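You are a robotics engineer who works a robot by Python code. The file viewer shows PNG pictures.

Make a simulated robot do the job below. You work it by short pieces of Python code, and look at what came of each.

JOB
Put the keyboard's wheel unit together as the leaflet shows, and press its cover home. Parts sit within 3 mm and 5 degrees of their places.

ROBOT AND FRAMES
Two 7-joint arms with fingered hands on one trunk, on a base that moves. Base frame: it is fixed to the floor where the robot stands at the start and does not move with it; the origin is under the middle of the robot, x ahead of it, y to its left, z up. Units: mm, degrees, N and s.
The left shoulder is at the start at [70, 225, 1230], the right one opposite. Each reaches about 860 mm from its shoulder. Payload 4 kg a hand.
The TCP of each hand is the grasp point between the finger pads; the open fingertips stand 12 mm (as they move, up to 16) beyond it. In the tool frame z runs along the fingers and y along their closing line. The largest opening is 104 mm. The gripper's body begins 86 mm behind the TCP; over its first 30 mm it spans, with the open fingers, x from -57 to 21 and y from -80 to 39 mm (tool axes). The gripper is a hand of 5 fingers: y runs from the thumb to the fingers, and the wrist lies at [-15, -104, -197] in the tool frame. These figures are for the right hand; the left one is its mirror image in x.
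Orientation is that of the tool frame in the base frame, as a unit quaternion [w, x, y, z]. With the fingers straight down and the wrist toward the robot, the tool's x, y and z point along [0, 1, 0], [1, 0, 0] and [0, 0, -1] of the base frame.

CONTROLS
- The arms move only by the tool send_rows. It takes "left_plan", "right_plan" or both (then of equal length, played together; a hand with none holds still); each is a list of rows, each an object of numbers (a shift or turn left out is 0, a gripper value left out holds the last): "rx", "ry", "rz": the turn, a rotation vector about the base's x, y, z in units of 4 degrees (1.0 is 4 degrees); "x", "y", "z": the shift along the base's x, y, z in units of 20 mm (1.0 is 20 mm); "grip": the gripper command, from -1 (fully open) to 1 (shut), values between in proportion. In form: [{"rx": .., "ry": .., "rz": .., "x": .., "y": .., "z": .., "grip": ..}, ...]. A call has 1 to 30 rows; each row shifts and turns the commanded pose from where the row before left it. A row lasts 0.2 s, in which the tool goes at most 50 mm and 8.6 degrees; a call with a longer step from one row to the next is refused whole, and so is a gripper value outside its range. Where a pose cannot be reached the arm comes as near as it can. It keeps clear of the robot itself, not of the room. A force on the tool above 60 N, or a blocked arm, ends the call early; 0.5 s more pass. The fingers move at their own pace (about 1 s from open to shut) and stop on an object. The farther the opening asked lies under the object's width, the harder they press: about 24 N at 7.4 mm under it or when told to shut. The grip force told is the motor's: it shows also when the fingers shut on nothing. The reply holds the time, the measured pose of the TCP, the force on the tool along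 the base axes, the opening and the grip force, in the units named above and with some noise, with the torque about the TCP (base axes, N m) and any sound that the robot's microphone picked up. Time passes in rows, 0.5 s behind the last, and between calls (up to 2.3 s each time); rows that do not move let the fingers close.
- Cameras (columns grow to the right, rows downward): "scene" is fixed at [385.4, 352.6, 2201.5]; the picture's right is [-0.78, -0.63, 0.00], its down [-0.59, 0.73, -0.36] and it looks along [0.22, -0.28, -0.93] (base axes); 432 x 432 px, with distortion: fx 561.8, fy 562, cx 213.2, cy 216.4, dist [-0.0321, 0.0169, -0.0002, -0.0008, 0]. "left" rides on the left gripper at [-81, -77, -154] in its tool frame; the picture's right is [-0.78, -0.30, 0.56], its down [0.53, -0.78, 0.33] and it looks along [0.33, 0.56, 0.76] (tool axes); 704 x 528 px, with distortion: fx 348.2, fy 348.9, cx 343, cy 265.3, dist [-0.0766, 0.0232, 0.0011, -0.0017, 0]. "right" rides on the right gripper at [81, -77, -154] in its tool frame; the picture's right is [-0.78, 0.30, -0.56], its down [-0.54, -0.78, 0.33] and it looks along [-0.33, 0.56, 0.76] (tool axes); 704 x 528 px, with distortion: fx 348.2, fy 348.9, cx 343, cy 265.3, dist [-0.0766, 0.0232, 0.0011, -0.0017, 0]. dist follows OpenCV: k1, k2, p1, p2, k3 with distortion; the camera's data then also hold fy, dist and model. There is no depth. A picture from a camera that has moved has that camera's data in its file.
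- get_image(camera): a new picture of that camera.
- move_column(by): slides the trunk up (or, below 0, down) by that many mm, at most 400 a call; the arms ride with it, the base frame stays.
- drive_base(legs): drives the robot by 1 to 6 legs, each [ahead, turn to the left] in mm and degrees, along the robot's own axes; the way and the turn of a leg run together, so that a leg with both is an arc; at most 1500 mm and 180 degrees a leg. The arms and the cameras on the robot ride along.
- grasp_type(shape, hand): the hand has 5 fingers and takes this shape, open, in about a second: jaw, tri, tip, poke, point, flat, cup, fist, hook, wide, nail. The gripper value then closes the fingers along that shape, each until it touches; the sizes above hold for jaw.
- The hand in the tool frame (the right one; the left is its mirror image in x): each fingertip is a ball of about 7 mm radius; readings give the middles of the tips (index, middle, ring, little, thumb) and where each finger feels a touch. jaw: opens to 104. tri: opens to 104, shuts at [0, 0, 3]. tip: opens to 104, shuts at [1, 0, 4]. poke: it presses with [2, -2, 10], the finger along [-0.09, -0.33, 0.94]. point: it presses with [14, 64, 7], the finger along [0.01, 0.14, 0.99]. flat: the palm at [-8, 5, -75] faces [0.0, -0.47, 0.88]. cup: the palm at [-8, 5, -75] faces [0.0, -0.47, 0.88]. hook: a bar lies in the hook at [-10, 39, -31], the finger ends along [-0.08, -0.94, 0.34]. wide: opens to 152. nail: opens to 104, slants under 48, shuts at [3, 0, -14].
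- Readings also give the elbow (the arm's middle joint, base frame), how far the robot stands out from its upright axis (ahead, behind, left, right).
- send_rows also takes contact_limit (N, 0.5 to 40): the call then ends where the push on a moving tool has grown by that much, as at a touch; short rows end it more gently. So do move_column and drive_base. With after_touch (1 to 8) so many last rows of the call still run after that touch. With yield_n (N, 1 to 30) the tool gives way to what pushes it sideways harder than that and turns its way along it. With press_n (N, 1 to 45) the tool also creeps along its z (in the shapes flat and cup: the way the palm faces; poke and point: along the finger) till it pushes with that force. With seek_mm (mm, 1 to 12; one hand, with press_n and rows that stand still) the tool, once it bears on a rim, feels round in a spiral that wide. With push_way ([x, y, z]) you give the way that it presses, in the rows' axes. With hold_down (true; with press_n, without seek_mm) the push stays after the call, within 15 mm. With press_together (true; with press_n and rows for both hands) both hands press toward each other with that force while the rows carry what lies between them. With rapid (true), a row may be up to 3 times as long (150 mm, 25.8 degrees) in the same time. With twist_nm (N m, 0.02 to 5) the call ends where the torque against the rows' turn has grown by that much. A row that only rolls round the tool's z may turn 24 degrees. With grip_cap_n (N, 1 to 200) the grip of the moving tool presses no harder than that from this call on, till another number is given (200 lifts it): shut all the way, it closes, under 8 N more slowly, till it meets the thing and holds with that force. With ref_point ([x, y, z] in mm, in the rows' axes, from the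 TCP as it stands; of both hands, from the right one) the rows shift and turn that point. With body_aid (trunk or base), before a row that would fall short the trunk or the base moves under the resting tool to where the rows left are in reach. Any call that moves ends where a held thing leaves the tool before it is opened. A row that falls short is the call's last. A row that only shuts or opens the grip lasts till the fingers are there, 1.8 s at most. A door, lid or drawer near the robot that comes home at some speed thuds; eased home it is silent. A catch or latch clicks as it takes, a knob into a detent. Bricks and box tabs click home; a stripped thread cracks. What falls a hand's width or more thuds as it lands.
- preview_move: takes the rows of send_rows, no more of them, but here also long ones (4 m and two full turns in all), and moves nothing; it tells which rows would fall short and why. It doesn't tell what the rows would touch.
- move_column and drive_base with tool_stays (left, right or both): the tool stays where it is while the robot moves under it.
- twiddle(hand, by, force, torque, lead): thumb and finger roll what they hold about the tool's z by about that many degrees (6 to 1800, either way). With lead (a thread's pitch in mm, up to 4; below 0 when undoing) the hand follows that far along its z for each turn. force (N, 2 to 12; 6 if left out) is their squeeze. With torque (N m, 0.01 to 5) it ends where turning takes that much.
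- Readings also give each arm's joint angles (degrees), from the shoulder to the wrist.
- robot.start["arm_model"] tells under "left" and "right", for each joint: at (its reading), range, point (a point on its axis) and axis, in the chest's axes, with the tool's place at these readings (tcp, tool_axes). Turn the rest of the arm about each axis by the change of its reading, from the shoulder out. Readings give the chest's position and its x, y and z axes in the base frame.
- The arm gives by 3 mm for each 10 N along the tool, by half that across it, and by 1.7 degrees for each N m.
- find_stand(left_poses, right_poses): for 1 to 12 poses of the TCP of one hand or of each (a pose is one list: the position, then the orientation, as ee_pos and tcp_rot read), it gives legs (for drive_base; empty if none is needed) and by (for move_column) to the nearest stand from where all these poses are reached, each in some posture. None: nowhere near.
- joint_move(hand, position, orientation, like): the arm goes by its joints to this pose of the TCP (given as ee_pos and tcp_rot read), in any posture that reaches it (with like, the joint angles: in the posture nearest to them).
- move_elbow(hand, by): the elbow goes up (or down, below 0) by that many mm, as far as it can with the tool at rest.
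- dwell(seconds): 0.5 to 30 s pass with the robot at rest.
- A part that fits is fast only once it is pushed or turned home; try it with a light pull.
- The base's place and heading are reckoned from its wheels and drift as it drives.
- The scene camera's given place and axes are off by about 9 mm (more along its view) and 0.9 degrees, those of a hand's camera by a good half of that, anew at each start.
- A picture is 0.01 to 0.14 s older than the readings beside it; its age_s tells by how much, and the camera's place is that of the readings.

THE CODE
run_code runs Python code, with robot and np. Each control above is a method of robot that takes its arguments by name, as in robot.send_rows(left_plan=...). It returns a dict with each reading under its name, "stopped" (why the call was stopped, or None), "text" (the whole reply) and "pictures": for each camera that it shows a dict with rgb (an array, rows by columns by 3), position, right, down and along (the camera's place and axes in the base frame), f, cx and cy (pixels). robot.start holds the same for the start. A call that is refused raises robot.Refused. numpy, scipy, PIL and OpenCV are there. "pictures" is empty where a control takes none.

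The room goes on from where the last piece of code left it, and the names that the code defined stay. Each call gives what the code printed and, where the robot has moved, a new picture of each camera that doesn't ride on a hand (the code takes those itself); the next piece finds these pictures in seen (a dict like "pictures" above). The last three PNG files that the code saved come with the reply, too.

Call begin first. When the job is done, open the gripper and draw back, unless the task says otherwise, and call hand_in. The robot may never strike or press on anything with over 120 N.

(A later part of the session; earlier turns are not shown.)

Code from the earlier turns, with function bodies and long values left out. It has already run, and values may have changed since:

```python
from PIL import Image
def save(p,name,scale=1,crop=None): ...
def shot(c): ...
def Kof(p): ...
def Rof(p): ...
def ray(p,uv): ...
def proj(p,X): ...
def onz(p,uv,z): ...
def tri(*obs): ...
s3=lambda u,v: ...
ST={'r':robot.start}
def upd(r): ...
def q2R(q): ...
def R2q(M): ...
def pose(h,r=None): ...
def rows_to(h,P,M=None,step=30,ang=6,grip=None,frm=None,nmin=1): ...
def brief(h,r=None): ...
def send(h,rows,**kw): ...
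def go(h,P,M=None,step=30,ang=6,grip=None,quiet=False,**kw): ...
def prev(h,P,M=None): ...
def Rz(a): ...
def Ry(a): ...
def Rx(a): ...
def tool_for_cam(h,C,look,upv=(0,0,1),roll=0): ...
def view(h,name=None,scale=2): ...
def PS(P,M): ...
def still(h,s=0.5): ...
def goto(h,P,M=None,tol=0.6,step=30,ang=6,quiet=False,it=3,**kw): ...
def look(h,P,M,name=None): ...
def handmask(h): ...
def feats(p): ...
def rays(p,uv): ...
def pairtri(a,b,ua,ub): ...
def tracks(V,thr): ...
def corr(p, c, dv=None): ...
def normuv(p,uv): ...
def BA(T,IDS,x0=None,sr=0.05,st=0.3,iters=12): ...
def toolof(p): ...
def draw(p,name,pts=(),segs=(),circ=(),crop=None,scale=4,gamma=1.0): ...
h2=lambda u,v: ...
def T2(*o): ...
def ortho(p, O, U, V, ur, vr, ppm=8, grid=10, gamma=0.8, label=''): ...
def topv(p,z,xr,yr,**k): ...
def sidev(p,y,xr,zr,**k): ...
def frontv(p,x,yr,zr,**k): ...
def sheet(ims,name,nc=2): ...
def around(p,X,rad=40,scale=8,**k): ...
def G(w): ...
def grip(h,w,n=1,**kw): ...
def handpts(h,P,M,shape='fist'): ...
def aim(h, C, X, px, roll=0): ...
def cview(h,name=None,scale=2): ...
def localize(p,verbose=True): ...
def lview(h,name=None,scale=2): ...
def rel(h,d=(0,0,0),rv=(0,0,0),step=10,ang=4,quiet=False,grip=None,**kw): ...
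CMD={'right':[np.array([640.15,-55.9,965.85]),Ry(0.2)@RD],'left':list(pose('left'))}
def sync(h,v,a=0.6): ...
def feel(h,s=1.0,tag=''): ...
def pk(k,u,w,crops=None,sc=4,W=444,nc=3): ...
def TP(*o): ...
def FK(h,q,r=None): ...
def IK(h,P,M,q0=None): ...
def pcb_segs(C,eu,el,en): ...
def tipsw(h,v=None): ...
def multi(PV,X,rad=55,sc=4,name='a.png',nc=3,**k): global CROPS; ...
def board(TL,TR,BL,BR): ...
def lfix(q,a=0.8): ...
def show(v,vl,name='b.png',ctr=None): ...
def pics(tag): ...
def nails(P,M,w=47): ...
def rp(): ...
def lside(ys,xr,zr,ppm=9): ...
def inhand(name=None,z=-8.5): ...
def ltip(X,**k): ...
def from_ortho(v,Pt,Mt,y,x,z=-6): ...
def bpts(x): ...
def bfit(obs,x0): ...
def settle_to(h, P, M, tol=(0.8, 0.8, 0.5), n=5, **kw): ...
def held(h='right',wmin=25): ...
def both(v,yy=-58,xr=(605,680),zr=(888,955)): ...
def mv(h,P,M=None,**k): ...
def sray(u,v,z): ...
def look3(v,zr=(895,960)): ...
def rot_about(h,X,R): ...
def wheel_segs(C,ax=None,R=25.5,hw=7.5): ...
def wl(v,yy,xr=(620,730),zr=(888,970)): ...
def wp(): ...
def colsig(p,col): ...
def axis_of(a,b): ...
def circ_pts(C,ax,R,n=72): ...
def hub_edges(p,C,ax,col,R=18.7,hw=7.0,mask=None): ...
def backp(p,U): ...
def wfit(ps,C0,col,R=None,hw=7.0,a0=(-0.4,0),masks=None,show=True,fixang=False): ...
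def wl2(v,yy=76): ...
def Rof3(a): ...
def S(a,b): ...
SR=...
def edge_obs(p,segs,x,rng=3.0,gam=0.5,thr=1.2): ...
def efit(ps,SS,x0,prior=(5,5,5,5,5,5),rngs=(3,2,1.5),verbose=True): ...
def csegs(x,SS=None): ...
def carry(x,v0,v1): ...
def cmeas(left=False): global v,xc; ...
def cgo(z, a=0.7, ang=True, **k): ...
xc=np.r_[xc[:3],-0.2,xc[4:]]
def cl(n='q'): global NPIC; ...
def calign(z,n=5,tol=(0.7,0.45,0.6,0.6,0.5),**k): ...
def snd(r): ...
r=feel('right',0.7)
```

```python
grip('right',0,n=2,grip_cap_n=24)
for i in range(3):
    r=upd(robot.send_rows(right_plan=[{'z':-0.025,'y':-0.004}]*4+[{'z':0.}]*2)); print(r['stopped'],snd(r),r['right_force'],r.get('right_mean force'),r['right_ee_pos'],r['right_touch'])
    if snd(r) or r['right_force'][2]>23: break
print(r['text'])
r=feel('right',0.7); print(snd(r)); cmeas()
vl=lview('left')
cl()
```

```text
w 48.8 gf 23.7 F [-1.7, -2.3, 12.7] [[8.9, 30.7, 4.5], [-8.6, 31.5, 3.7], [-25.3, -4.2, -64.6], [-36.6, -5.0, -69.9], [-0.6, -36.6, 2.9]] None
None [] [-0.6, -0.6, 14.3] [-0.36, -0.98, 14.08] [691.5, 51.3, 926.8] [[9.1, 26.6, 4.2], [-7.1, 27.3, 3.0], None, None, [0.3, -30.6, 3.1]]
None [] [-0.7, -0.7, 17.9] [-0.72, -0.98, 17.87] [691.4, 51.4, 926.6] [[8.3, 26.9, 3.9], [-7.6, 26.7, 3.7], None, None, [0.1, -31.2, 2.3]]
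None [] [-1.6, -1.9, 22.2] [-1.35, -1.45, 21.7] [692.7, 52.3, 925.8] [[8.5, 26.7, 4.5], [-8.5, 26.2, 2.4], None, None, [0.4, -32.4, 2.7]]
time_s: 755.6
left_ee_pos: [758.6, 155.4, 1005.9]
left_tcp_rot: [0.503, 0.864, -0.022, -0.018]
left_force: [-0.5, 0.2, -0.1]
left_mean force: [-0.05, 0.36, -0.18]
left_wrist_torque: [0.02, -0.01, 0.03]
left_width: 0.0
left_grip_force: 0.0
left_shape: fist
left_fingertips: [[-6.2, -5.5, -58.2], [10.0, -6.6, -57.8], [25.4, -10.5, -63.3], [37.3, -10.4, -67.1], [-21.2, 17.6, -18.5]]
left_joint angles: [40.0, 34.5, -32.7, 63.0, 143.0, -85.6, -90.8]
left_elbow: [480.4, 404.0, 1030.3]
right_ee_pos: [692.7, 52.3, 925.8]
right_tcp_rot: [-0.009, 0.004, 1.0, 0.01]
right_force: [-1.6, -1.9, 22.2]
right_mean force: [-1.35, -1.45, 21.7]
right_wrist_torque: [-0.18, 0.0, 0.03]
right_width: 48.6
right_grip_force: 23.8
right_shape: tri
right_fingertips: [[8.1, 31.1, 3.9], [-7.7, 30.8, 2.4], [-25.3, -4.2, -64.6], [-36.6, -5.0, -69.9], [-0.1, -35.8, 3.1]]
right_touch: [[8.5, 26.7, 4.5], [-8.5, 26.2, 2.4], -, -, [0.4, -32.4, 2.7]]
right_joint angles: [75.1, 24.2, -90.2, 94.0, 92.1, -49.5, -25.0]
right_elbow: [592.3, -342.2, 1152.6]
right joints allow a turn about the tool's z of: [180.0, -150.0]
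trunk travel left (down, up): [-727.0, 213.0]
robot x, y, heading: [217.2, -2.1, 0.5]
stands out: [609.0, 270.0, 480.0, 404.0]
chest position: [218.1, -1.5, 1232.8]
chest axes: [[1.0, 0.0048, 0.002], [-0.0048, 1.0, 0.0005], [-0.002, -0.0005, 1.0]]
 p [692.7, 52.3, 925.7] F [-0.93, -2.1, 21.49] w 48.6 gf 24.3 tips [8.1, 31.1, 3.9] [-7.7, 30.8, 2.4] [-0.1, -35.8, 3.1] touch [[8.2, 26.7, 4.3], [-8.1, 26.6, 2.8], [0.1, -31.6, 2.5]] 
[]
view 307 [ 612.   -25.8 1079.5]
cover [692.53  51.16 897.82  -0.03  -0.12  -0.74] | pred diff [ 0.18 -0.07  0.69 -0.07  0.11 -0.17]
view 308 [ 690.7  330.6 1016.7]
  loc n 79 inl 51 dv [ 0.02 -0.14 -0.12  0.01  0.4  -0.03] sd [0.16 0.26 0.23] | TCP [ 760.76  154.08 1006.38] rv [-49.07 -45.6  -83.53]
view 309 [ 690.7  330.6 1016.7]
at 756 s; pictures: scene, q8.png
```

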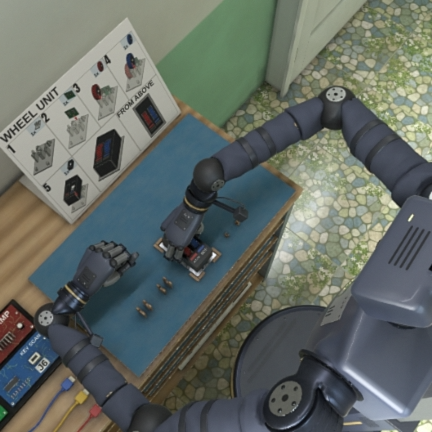

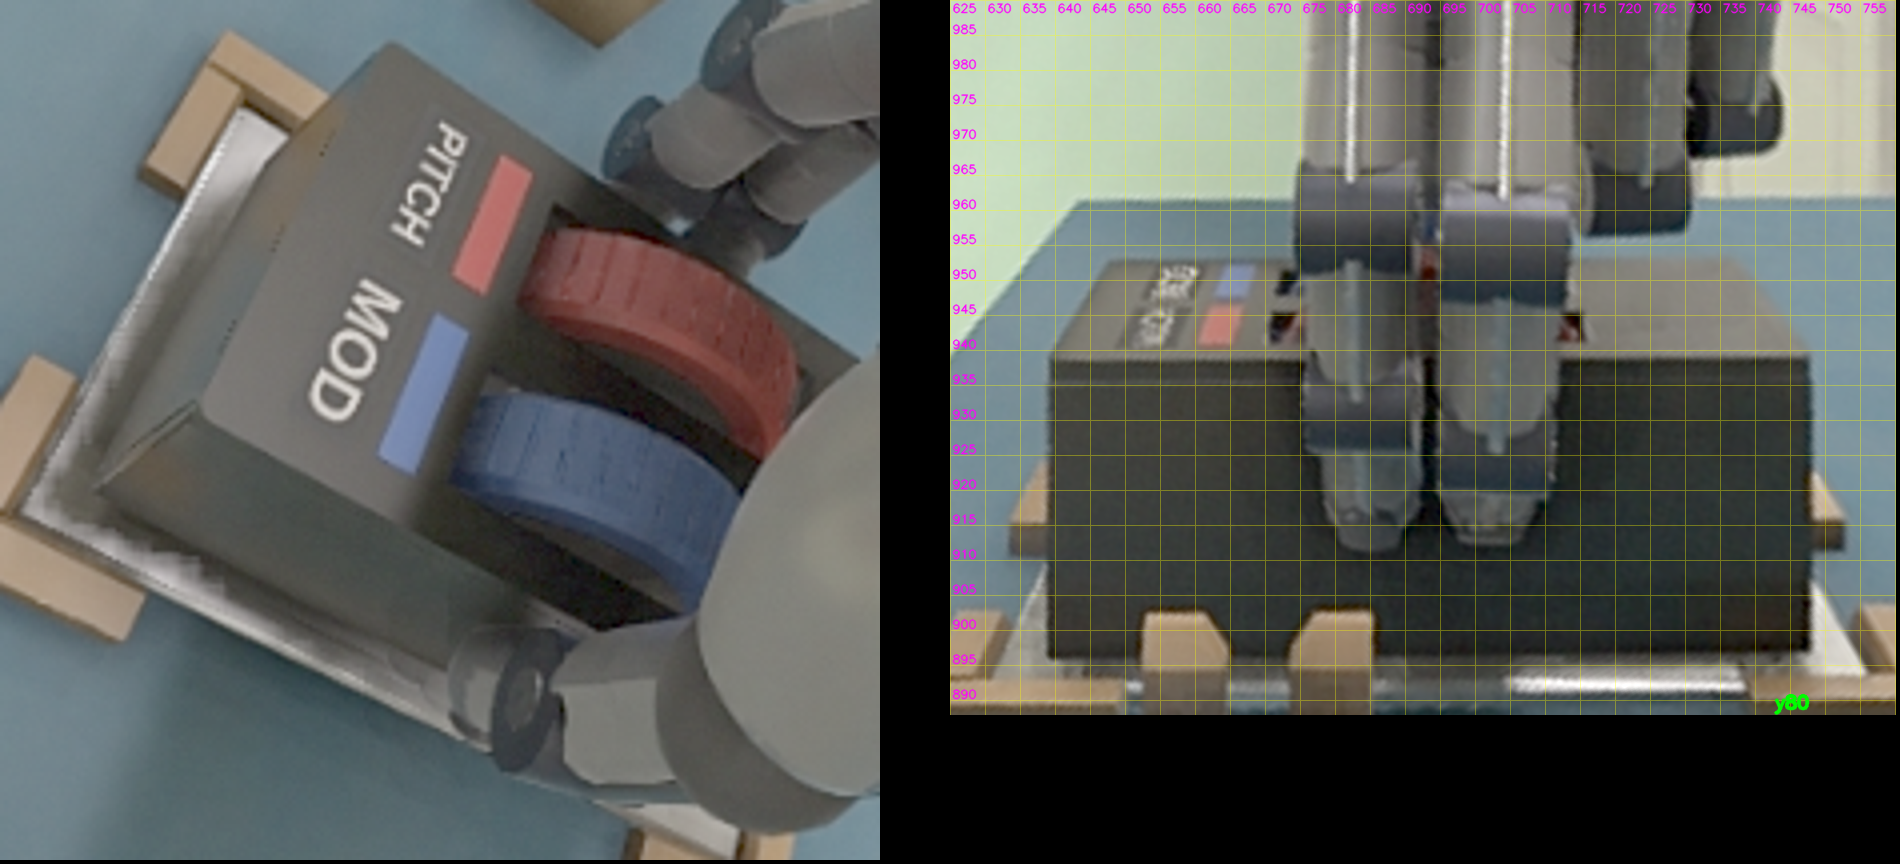

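```python
def vstep(dz,dy=0,dx=0,n=4,hold=3):
    r=upd(robot.send_rows(right_plan=[{'z':dz/20/n,'y':dy/20/n,'x':dx/20/n}]*n+[{'z':0.}]*hold)); print(r['stopped'],snd(r),r.get('right_mean force'),r['right_ee_pos'],r['right_width']); return r
for i in range(8):
    F=np.array(ST['r']['right_mean force'])
    if F[2]<1.0: break
    r=vstep(min(3,max(0.8,F[2]*0.3)),dy=np.clip(F[1]*0.2,-.5,.5),dx=np.clip(F[0]*0.2,-.5,.5))
grip('right',0,n=2,grip_cap_n=14)
feel('right',1.5); cmeas(); vl=lview('left'); cl()
```

```text
None [] [-1.7, 0.05, 15.94] [692.9, 52.1, 926.0] 48.6
None [] [-0.85, 0.51, 10.76] [692.7, 52.1, 926.3] 48.6
None [] [-0.16, 2.08, 5.45] [691.4, 51.3, 925.9] 48.5
None [] [0.31, 1.92, 2.36] [691.3, 51.1, 926.1] 48.6
None [] [-0.04, 0.95, 2.92] [691.3, 51.3, 926.1] 48.0
None [] [-0.97, 1.53, 0.63] [691.6, 51.2, 926.2] 47.9
w 48.9 gf 14.6 F [-0.8, 1.3, 0.9] [[8.5, 31.9, 3.8], [-9.2, 32.0, 3.8], [-25.3, -4.2, -64.6], [-36.6, -5.0, -69.9], [0.2, -35.4, 2.8]] None
 p [694.1, 51.5, 926.7] F [-0.63, 1.12, 1.04] w 49.8 gf 13.9 tips [8.5, 31.9, 3.8] [-7.9, 32.2, 3.7] [0.2, -35.4, 2.8] touch [[9.4, 26.7, 3.7], [-7.3, 26.5, 3.7], [0.1, -30.8, 3.4]] 
view 310 [ 612.8  -25.7 1081. ]
cover [692.48  51.26 897.33  -0.01  -0.08  -0.81] | pred diff [ 0.05  0.32 -1.43  0.18 -0.36 -0.06]
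view 311 [ 691.   332.  1014.7]
  loc n 76 inl 45 dv [-0.04 -0.06 -0.08 -0.47 -0.55  1.24] sd [0.49 0.33 0.38] | TCP [ 761.17  154.77 1005.57] rv [-49.07 -45.59 -83.29]
view 312 [ 691.   332.  1014.7]
at 768 s; pictures: scene, q9.png
```

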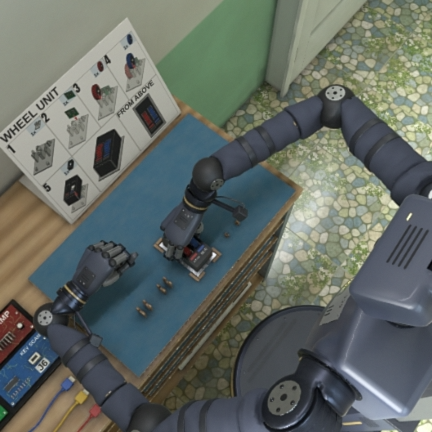

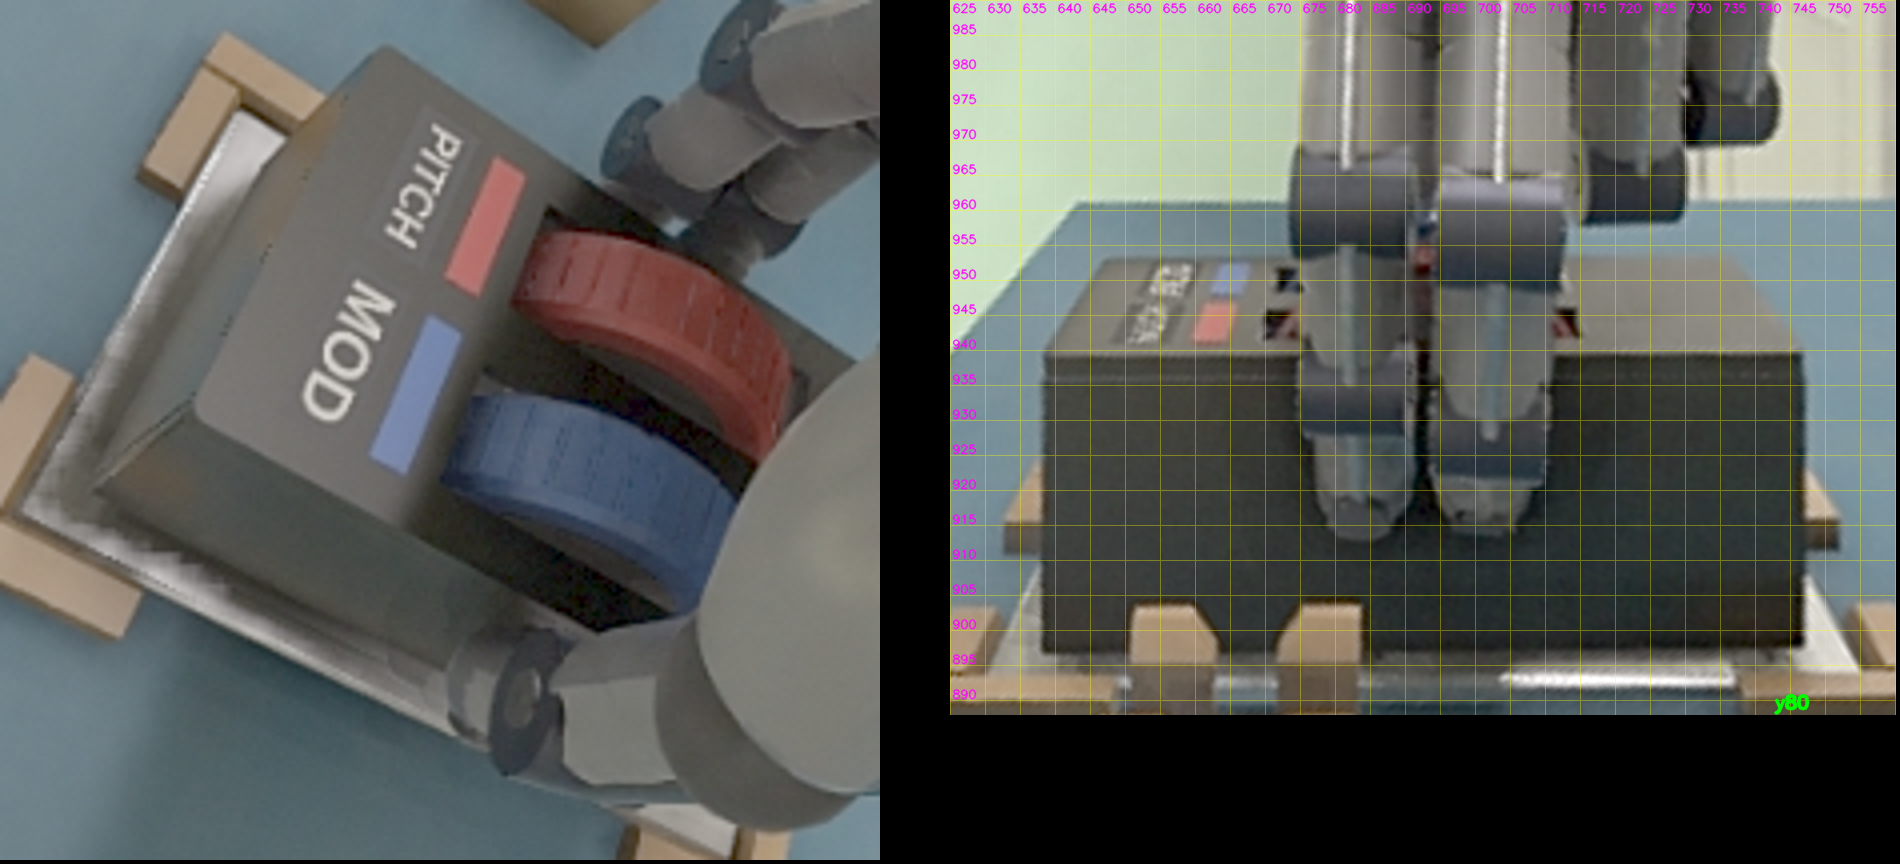

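```python
a0=lside((80,),(625,760),(885,945),ppm=9)[0]
for i in range(3):
    r=vstep(1.0,dy=0.15,dx=-0.1,hold=5); cmeas()
    if xc[2]>899.3 or r['right_mean force'][2]<-6: break
feel('right',2.0)
a1=lside((80,),(625,760),(885,945),ppm=9)[0]
sheet([a0,a1],'pull1.png',nc=1); cl()
```

```text
view 313 [ 691.   332.  1014.7]
None [] [1.37, 1.72, 0.73] [694.0, 51.4, 926.6] 50.4
view 314 [ 612.6  -25.7 1081. ]
cover [692.46  51.37 897.25  -0.01  -0.15  -0.82] | pred diff [ 0.17  0.06  0.09 -0.01 -0.08  0.03]
None [] [0.93, 1.26, -1.38] [693.9, 51.3, 926.8] 50.4
view 315 [ 612.7  -25.8 1081.2]
cover [692.23  51.1  897.46  -0.03  -0.14  -0.76] | pred diff [-0.15 -0.09 -0.15  0.01 -0.01  0.01]
None [] [0.47, 1.8, -4.16] [692.6, 52.1, 928.0] 50.4
view 316 [ 614.   -27.4 1082.2]
cover [692.49  50.69 898.56   0.39  -0.3   -0.7 ] | pred diff [ 0.11  0.39 -0.38  0.38 -0.21  0.02]
 p [692.5, 52.1, 928.0] F [0.68, 1.82, -4.38] w 50.3 gf 13.8 tips [8.5, 31.9, 3.8] [-7.9, 32.2, 3.7] [0.2, -35.4, 2.8] touch [[9.6, 27.1, 3.9], [-7.9, 27.7, 4.1], [0.1, -31.5, 3.1]] 
view 317 [ 691.8  331.7 1014.9]
view 318 [ 691.8  331.7 1014.9]
at 775 s; pictures: scene, pull1.png, q10.png
```

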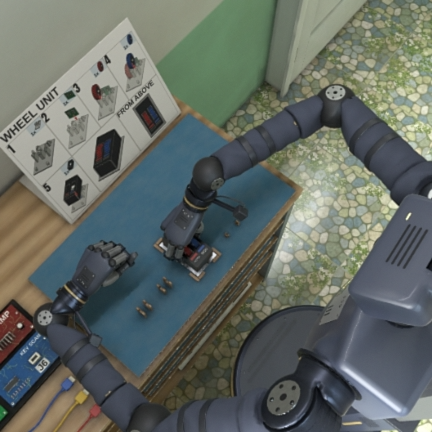

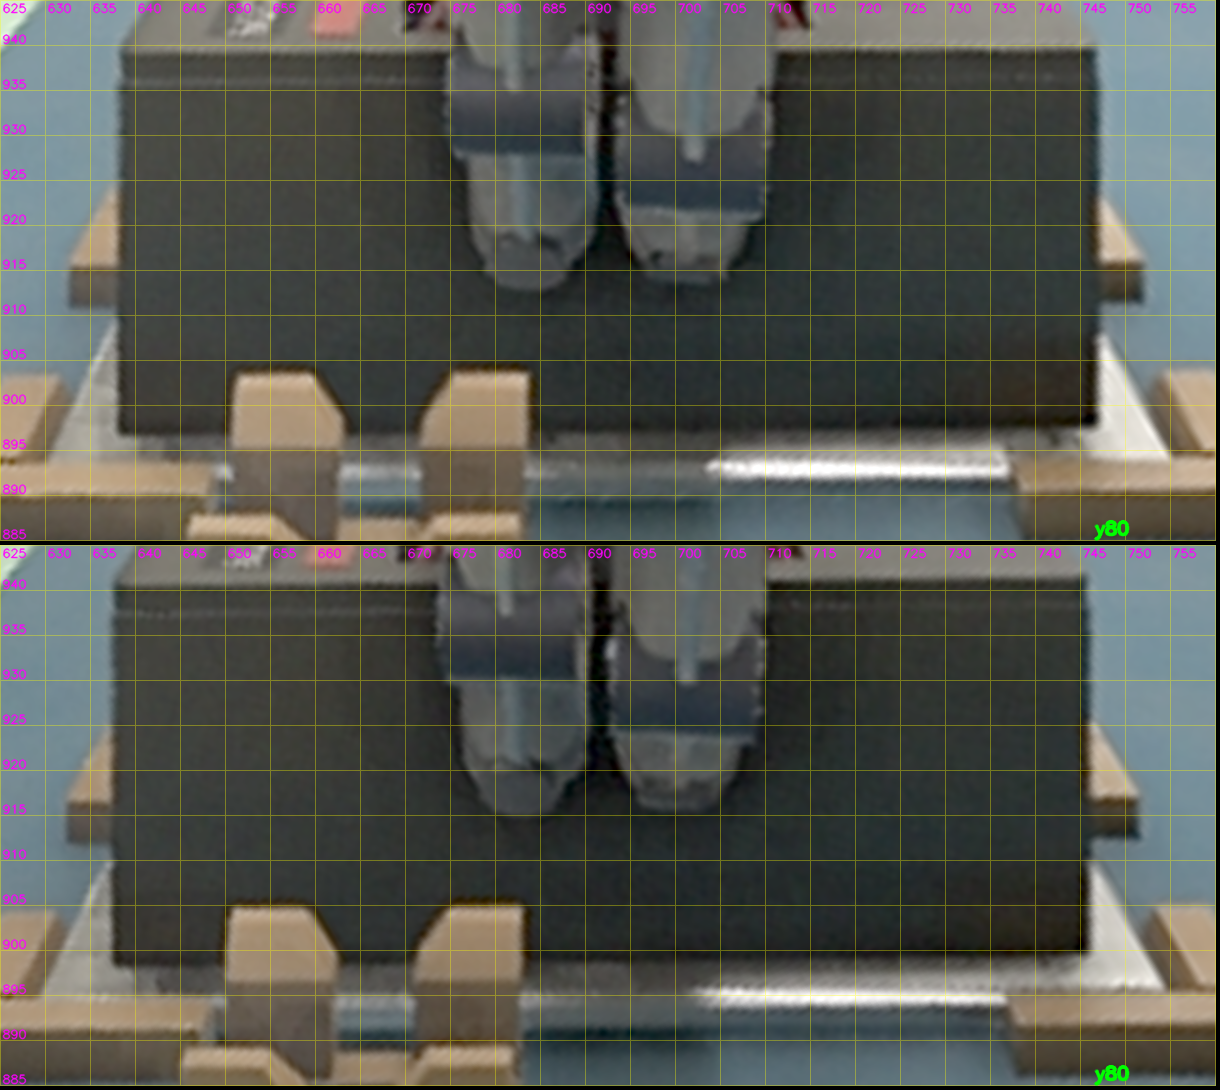

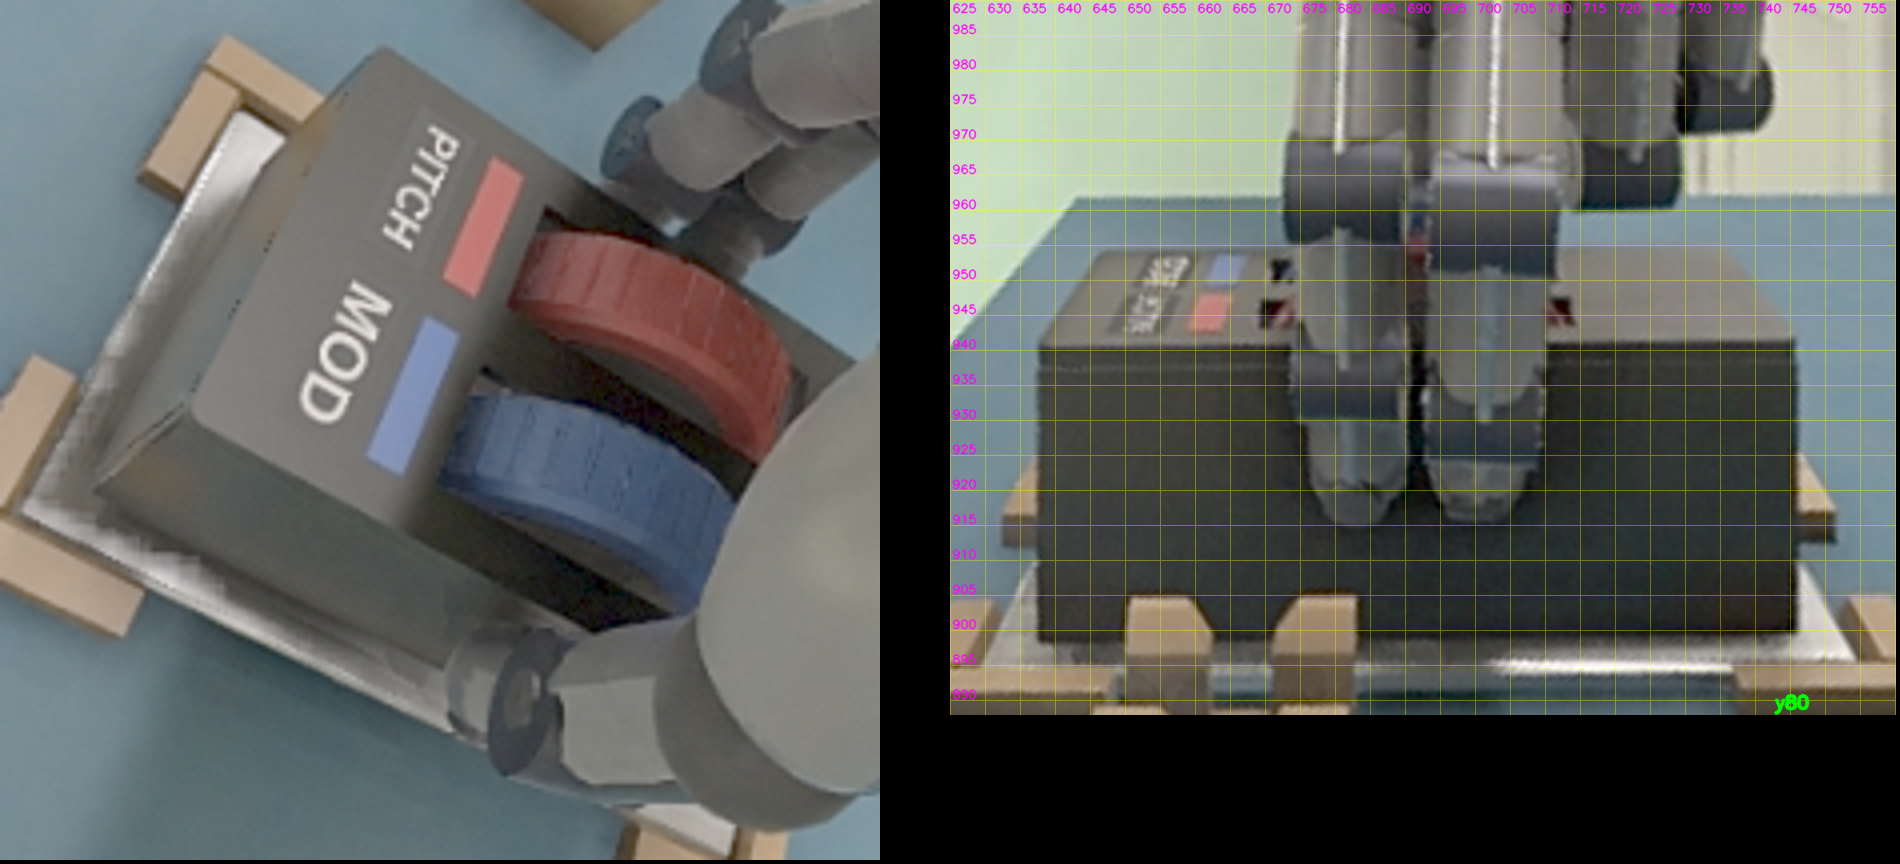

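```python
def lv(): 
    global vl
    vl=localize(view('left'),False); return sidev(vl,80,(625,760),(885,915),ppm=11,grid=5,gamma=0.55)
b1=lv()
r=vstep(0,dy=0.5,dx=0.15,hold=5); 
r=vstep(1.3,dy=0.1,hold=5); cmeas()
feel('right',2.0)
b2=lv()
sheet([b1,b2],'pull2.png',nc=1); cl()
```

```text
view 319 [ 691.8  331.7 1014.9]
None [] [-0.25, 0.73, -3.67] [693.0, 52.6, 927.6] 50.0
None [] [0.33, 1.19, -4.22] [692.6, 52.3, 928.0] 50.0
view 320 [ 614.1  -27.2 1082.2]
cover [692.6   50.61 898.27   0.05   0.01  -0.76] | pred diff [ 0.03 -0.19 -0.11 -0.32  0.33 -0.1 ]
 p [692.6, 52.3, 928.0] F [0.51, 1.03, -4.68] w 50.0 gf 13.8 tips [8.5, 31.9, 3.8] [-7.9, 32.2, 3.7] [0.2, -35.4, 2.8] touch [[9.1, 27.3, 3.3], [-7.9, 26.5, 3.7], [0.4, -30.7, 3.1]] 
view 321 [ 691.8  331.6 1015. ]
view 322 [ 691.8  331.6 1015. ]
at 781 s; pictures: scene, pull2.png, q11.png
```

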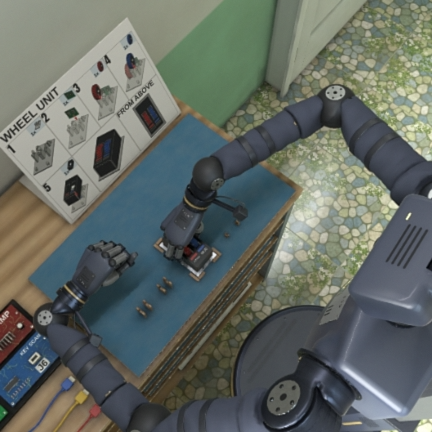

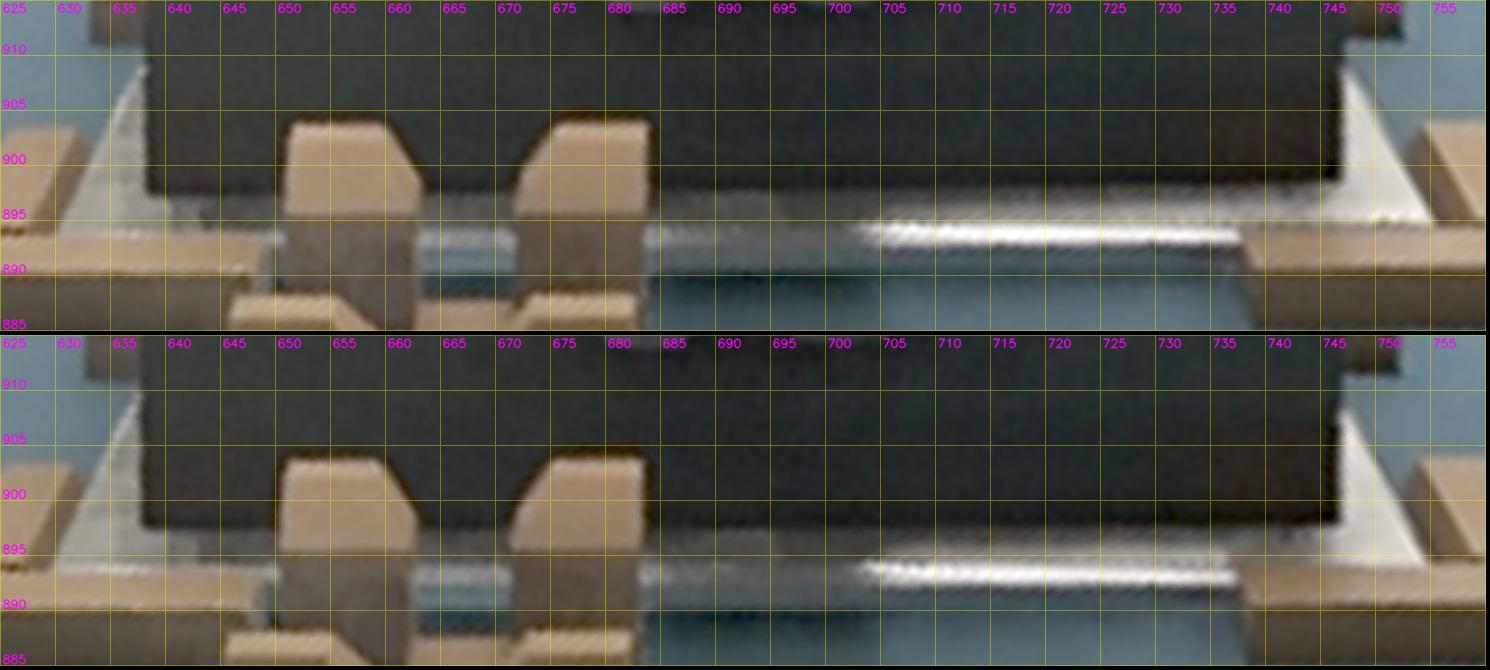

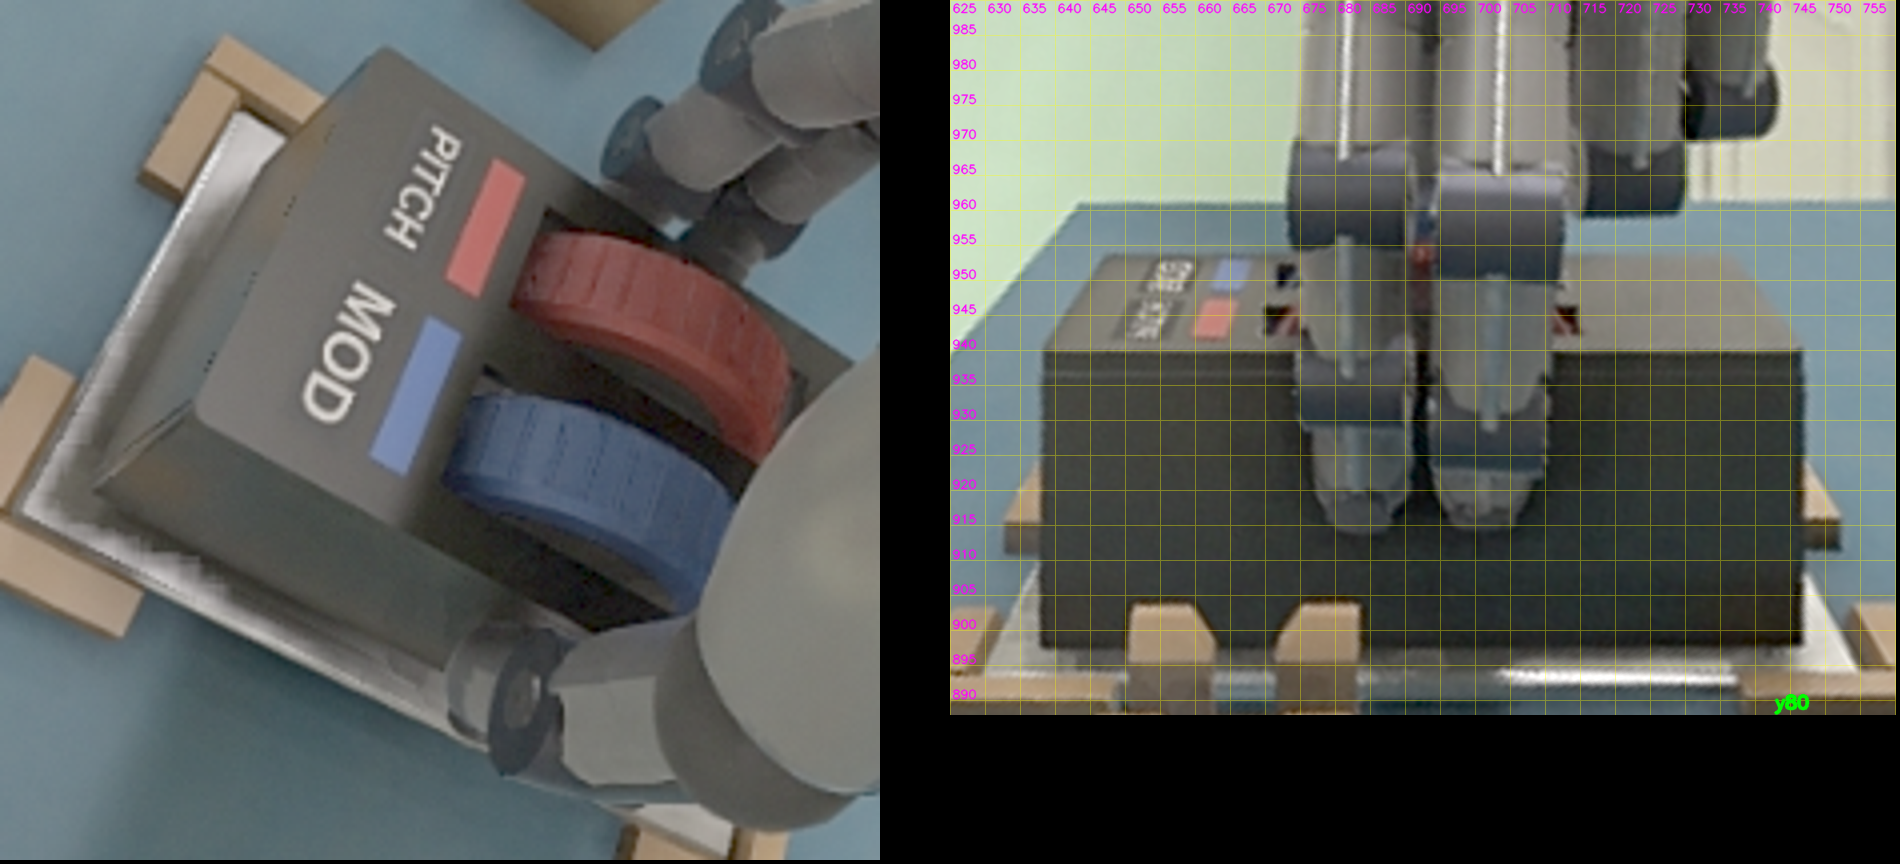

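```python
for i in range(3):
    r=vstep(-1.3,hold=2)
grip('right',0,n=2,grip_cap_n=26)
for i in range(10):
    F=np.array(ST['r'].get('right_mean force') or ST['r']['right_force'])
    if F[2]>27: break
    r=vstep(-2.5,dy=np.clip(F[1]*0.2,-.5,.5),dx=np.clip(F[0]*0.2,-.5,.5),hold=2)
r=feel('right',1.0); print(snd(r)); cmeas()
b3=lv()
sheet([b2,b3],'press3.png',nc=1)
```

```text
None [] [0.69, 1.16, -3.73] [692.4, 52.3, 927.6] 50.0
None [] [1.39, 1.26, -2.38] [692.4, 52.3, 927.5] 50.0
None [] [1.4, 0.38, 2.53] [693.0, 51.7, 927.9] 50.2
w 49.2 gf 24.2 F [1.2, 2.0, 2.0] [[7.9, 31.2, 3.9], [-7.9, 31.9, 3.8], [-25.3, -4.2, -64.6], [-36.6, -5.0, -69.9], [0.2, -35.1, 2.9]] None
None [] [0.34, -0.79, 6.72] [693.2, 52.0, 927.5] 48.3
None [] [0.8, -2.67, 8.79] [693.6, 52.6, 925.6] 48.0
None [] [0.38, -1.52, 13.7] [693.8, 52.6, 925.2] 48.7
None [] [0.88, -1.84, 18.88] [693.5, 53.1, 925.5] 48.7
None [] [-0.33, -0.79, 20.21] [693.6, 53.1, 925.3] 48.5
None [] [-0.72, -0.94, 23.66] [693.6, 53.0, 925.1] 48.5
None [] [-1.19, -3.1, 27.85] [692.8, 52.3, 924.0] 48.5
 p [692.8, 52.3, 924.0] F [-1.02, -3.08, 27.4] w 48.5 gf 24.1 tips [7.9, 31.2, 3.9] [-7.4, 31.5, 3.1] [-0.1, -35.7, 3.1] touch [[8.3, 26.1, 3.9], [-8.2, 25.8, 3.4], [0.0, -32.1, 2.6]] 
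[]
view 323 [ 612.7  -25.2 1078.7]
cover [692.29  50.73 897.74  -0.03  -0.14  -0.73] | pred diff [-0.33 -1.1   2.68 -0.12  0.36  0.04]
view 324 [ 689.3  330.9 1017. ]
at 796 s; pictures: scene, press3.png
```

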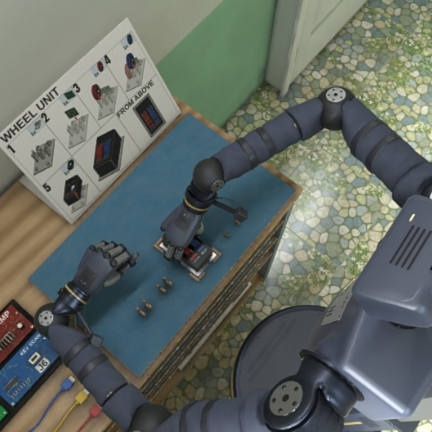

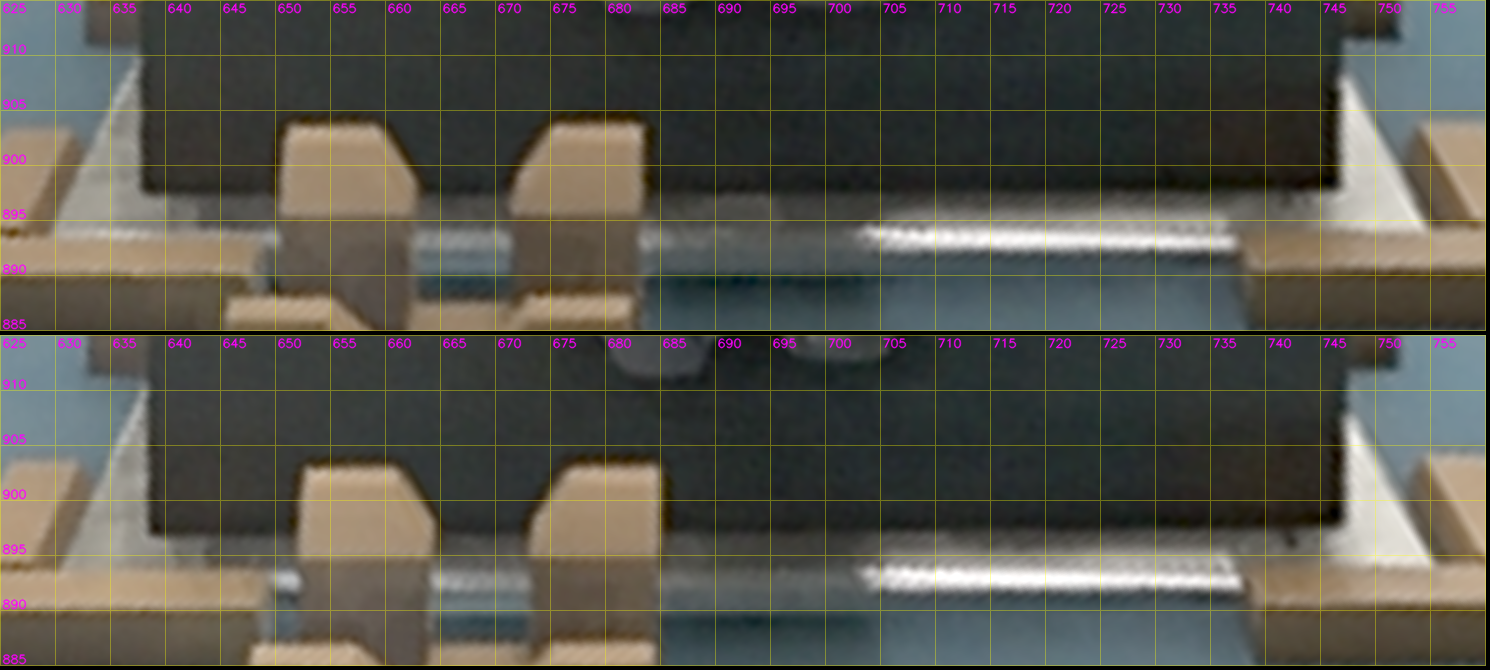

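```python
for i in range(12):
    F=np.array(ST['r']['right_mean force'])
    if F[2]<2.5: break
    r=vstep(min(3,max(0.8,F[2]*0.3)),dy=np.clip(F[1]*0.2,-.5,.5),dx=np.clip(F[0]*0.2,-.5,.5),hold=2)
grip('right',72,n=3); r=feel('right',0.7)
assert not any(r.get('right_touch') or [])
v=lview('right'); CMD['right']=[v['tool'][0].copy(),v['tool'][1].copy()]
P=CMD['right'][0].copy()
r=mv('right',P+[0,0,20],step=3,contact_limit=2.5,quiet=True); print(r['stopped']); assert not r['stopped']
r=mv('right',P+[0,0,75],step=8,quiet=True); still('right',0.5)
v=lview('right','fin1.png',scale=2)
vl=lview('left')
xf=efit([v],[SR],xc)
Image.fromarray(sidev(vl,80,(620,765),(885,970),ppm=9,grid=5,gamma=0.55)).save('fin2.png')
```

```text
None [] [0.11, -1.19, 22.2] [692.7, 52.1, 924.2] 48.5
None [] [1.54, 1.23, 16.94] [692.1, 51.9, 926.2] 48.5
None [] [0.55, 1.12, 12.68] [692.3, 51.7, 926.3] 48.5
None [] [0.62, 2.1, 4.6] [694.3, 51.9, 926.5] 48.7
None [] [1.58, 1.11, 4.61] [694.1, 52.0, 926.4] 48.4
None [] [0.5, 0.48, 2.94] [694.3, 52.0, 926.5] 48.0
None [] [0.29, 0.67, 1.54] [694.4, 52.0, 926.7] 48.0
w 71.9 gf 0.0 F [0.1, 0.0, -0.2] [[8.4, 41.7, 4.2], [-9.3, 42.9, 3.8], [-24.9, -6.5, -56.1], [-36.4, -8.7, -61.5], [-0.1, -43.8, 3.3]] None
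 p [693.5, 52.5, 926.2] F [0.36, 0.19, -0.48] w 71.9 gf 0.1 tips [8.4, 41.7, 4.2] [-9.3, 42.9, 3.8] [-0.1, -43.8, 3.3] touch [] 
view 325 [ 614.   -26.  1079.3]
  loc n 78 inl 65 dv [-0.03  0.07 -0.04  1.26 -1.    1.07] sd [0.23 0.2  0.3 ] | TCP [693.73  51.76 925.68] rv [ 1.82  0.33 89.55]
None
view 326 [ 614.   -28.  1156.4]
  loc n 131 inl 120 dv [ 0.05 -0.06  0.06  1.14 -0.2  -0.18] sd [0.23 0.2  0.2 ] | TCP [ 693.06   51.22 1001.59] rv [ 1.83  0.3  89.98]
view 327 [ 692.3  331.9 1016.2]
  loc n 84 inl 52 dv [-0.05  0.02 -0.03 -0.5  -0.81 -0.14] sd [0.48 0.29 0.38] | TCP [ 762.12  154.29 1005.42] rv [-49.08 -45.48 -83.38]
fit [692.55  51.28 896.9    0.07  -0.47  -0.71] sd [0.09 0.11 0.27 0.13 0.12 0.08]
    0:-0.00(11) 1:-0.10(11) 2:-0.10(3) 3:-0.10(3) 4:0.10(11) 5:0.10(11) 6:-0.30(3) 7:-0.10(3) 8:0.10(25) 9:-0.19(18) 10:0.17(13) 11:0.21(14) 12:0.85(30) 13:-0.01(25) 14:-0.05(21)
at 811 s; pictures: scene, fin1.png, fin2.png
```

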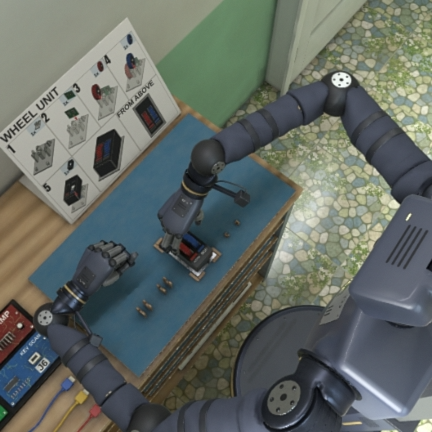

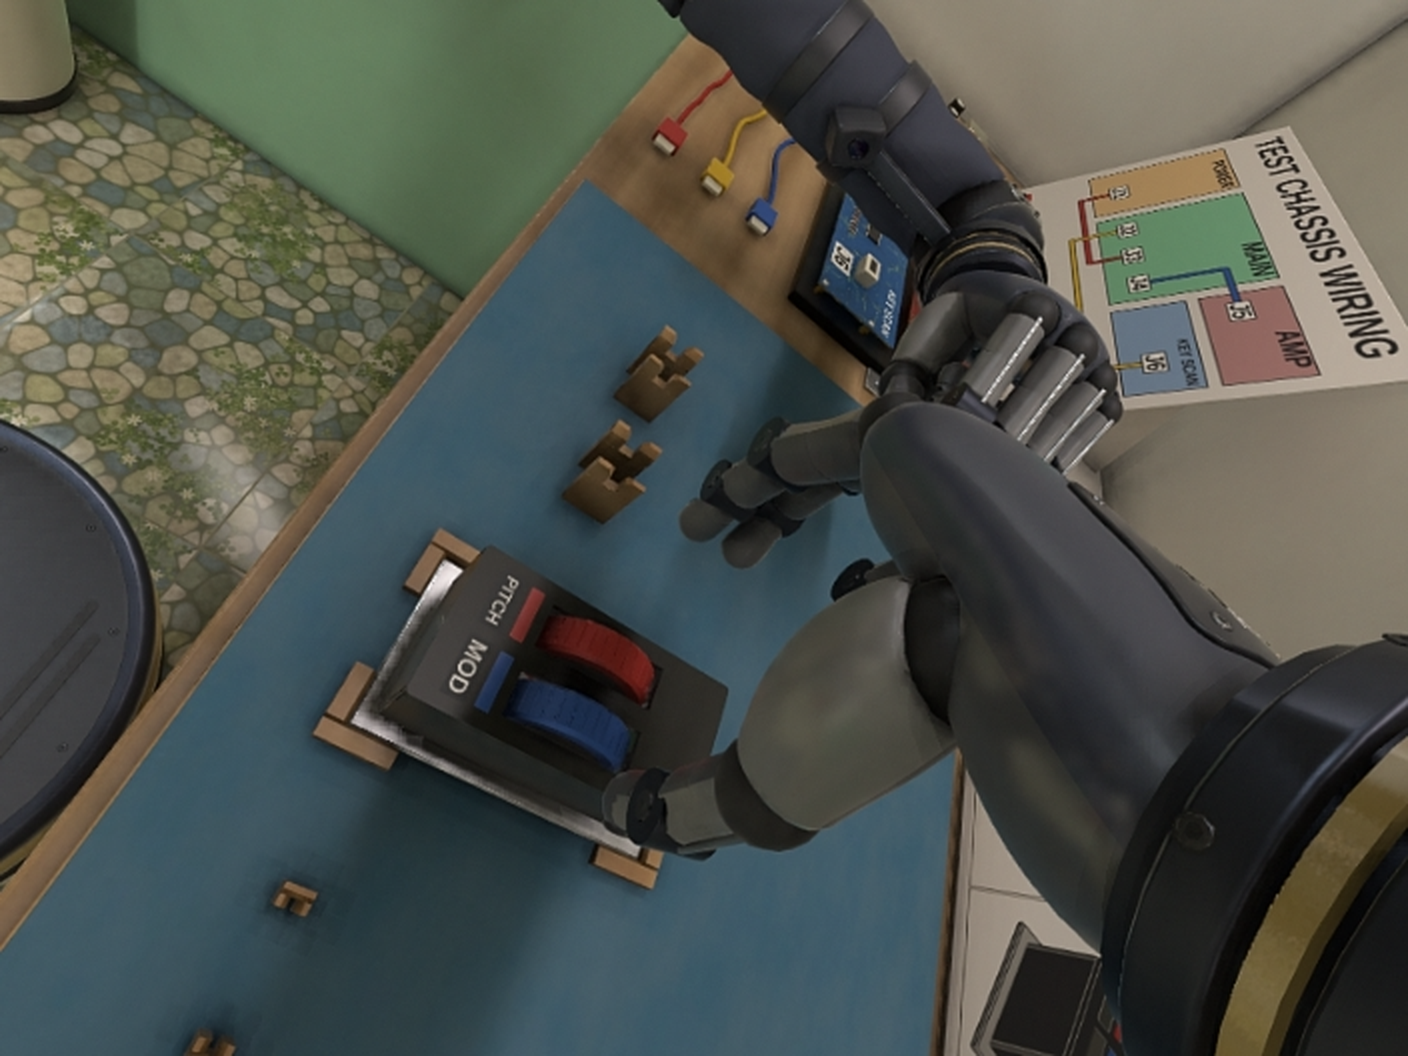

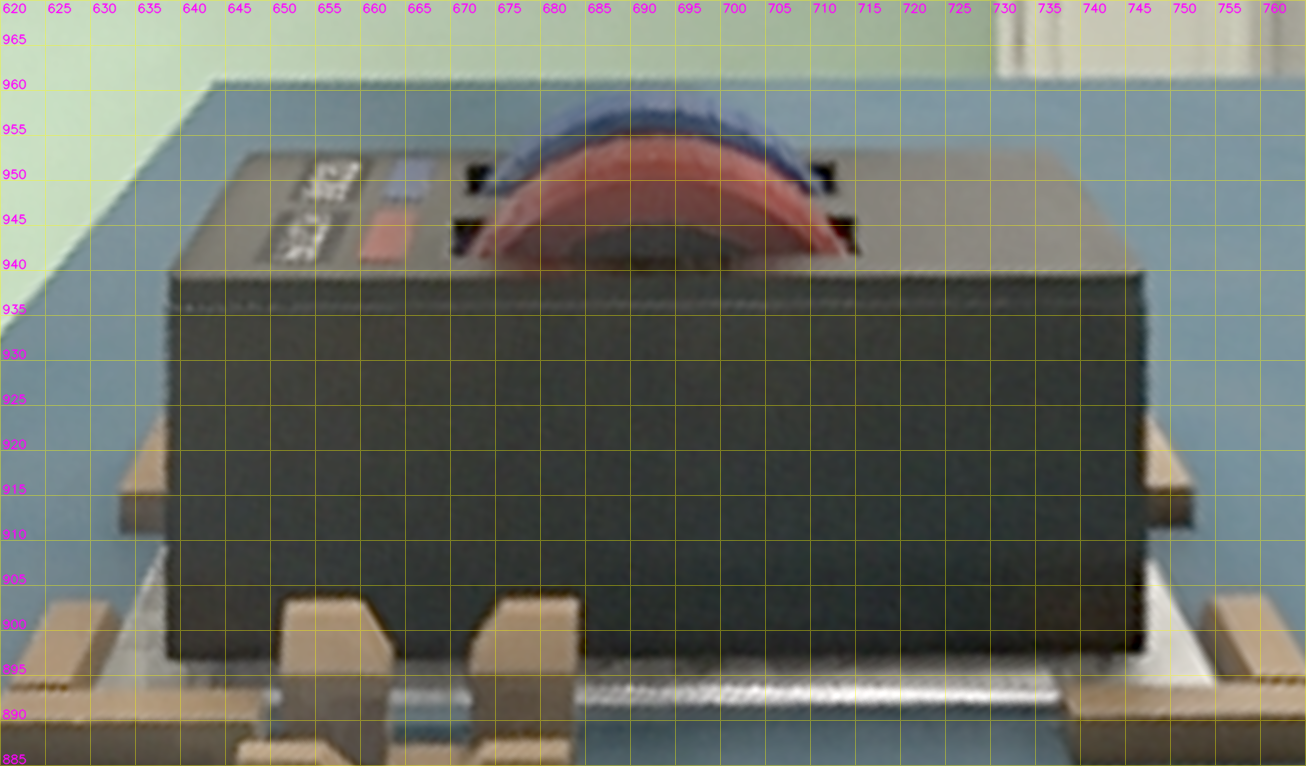

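```python
PR=np.array([660,-110,1075.]); PLb=np.array([715,270,1090.])
prev('right',PR); prev('left',PLb)
mv('right',CMD['right'][0]+[0,0,40],step=15,quiet=True)
mv('right',PR,step=20,quiet=True)
mv('left',CMD['left'][0]+[0,20,60],step=15,quiet=True)
mv('left',PLb,step=20,quiet=True)
r=upd(robot.grasp_type(shape='jaw',hand='left'))
r=upd(robot.send_rows(left_plan=[{'grip':-1}]*3,right_plan=[{'grip':-1}]*3))
r=upd(robot.dwell(seconds=1.5))
print(r['left_width'],r['right_width'],r['left_mean force'],r['right_mean force'],r['left_ee_pos'],r['right_ee_pos'],r.get('left_touch'),r.get('right_touch'))
v=lview('right','fin3.png',scale=2)
Image.fromarray(around(v,(692.6,51.3,920),rad=80,scale=6,gamma=0.6)).save('fin4.png')
```

```text
every row is in reach
right fingertips at the last pose, as now bent (base frame): [[652.0, -67.0, 1071.0], [669.0, -67.0, 1070.0], [686.0, -118.0, 1128.0], [698.0, -119.0, 1135.0], [660.0, -153.0, 1070.0]]
every row is in reach
left fingertips at the last pose, as now bent (base frame): [[713.0, 322.0, 1115.0], [729.0, 322.0, 1113.0], [744.0, 327.0, 1113.0], [757.0, 330.0, 1115.0], [696.0, 278.0, 1116.0]]
right t 814.5 pos [ 658.1 -108.2 1077.4] rv [ 1.8   0.36 89.99] F [0.5, 0.5, 0.0] T [0.03, 0.02, 0.03] w 71.9 gf 0.0 stop None
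  OFF by 3.5510561809129886
left t 816.0 pos [ 762.4  174.9 1068.8] rv [-49.04 -45.46 -83.39] F [-0.2, -1.3, 0.5] T [0.02, 0.01, -0.01] w 0.0 gf 0.0 stop None
  OFF by 6.1404840875191065
left t 817.6 pos [ 712.   271.6 1089.9] rv [-49.01 -45.62 -83.25] F [-0.7, -1.1, 0.2] T [-0.01, -0.01, 0.02] w 0.0 gf 0.1 stop None
  OFF by 3.401470270338998
95.8 97.5 [0.05, 0.01, 0.04] [0.09, -0.06, 0.09] [712.0, 271.1, 1091.0] [657.8, -108.0, 1077.2] None None
view 328 [ 580.5 -187.7 1230.9]
  loc n 160 inl 143 dv [ 0.06 -0.01 -0.02  0.42  0.42 -0.24] sd [0.24 0.17 0.21] | TCP [ 658.79 -107.87 1076.  ] rv [ 1.85  0.32 89.96]
at 826 s; pictures: scene, fin3.png, fin4.png
```

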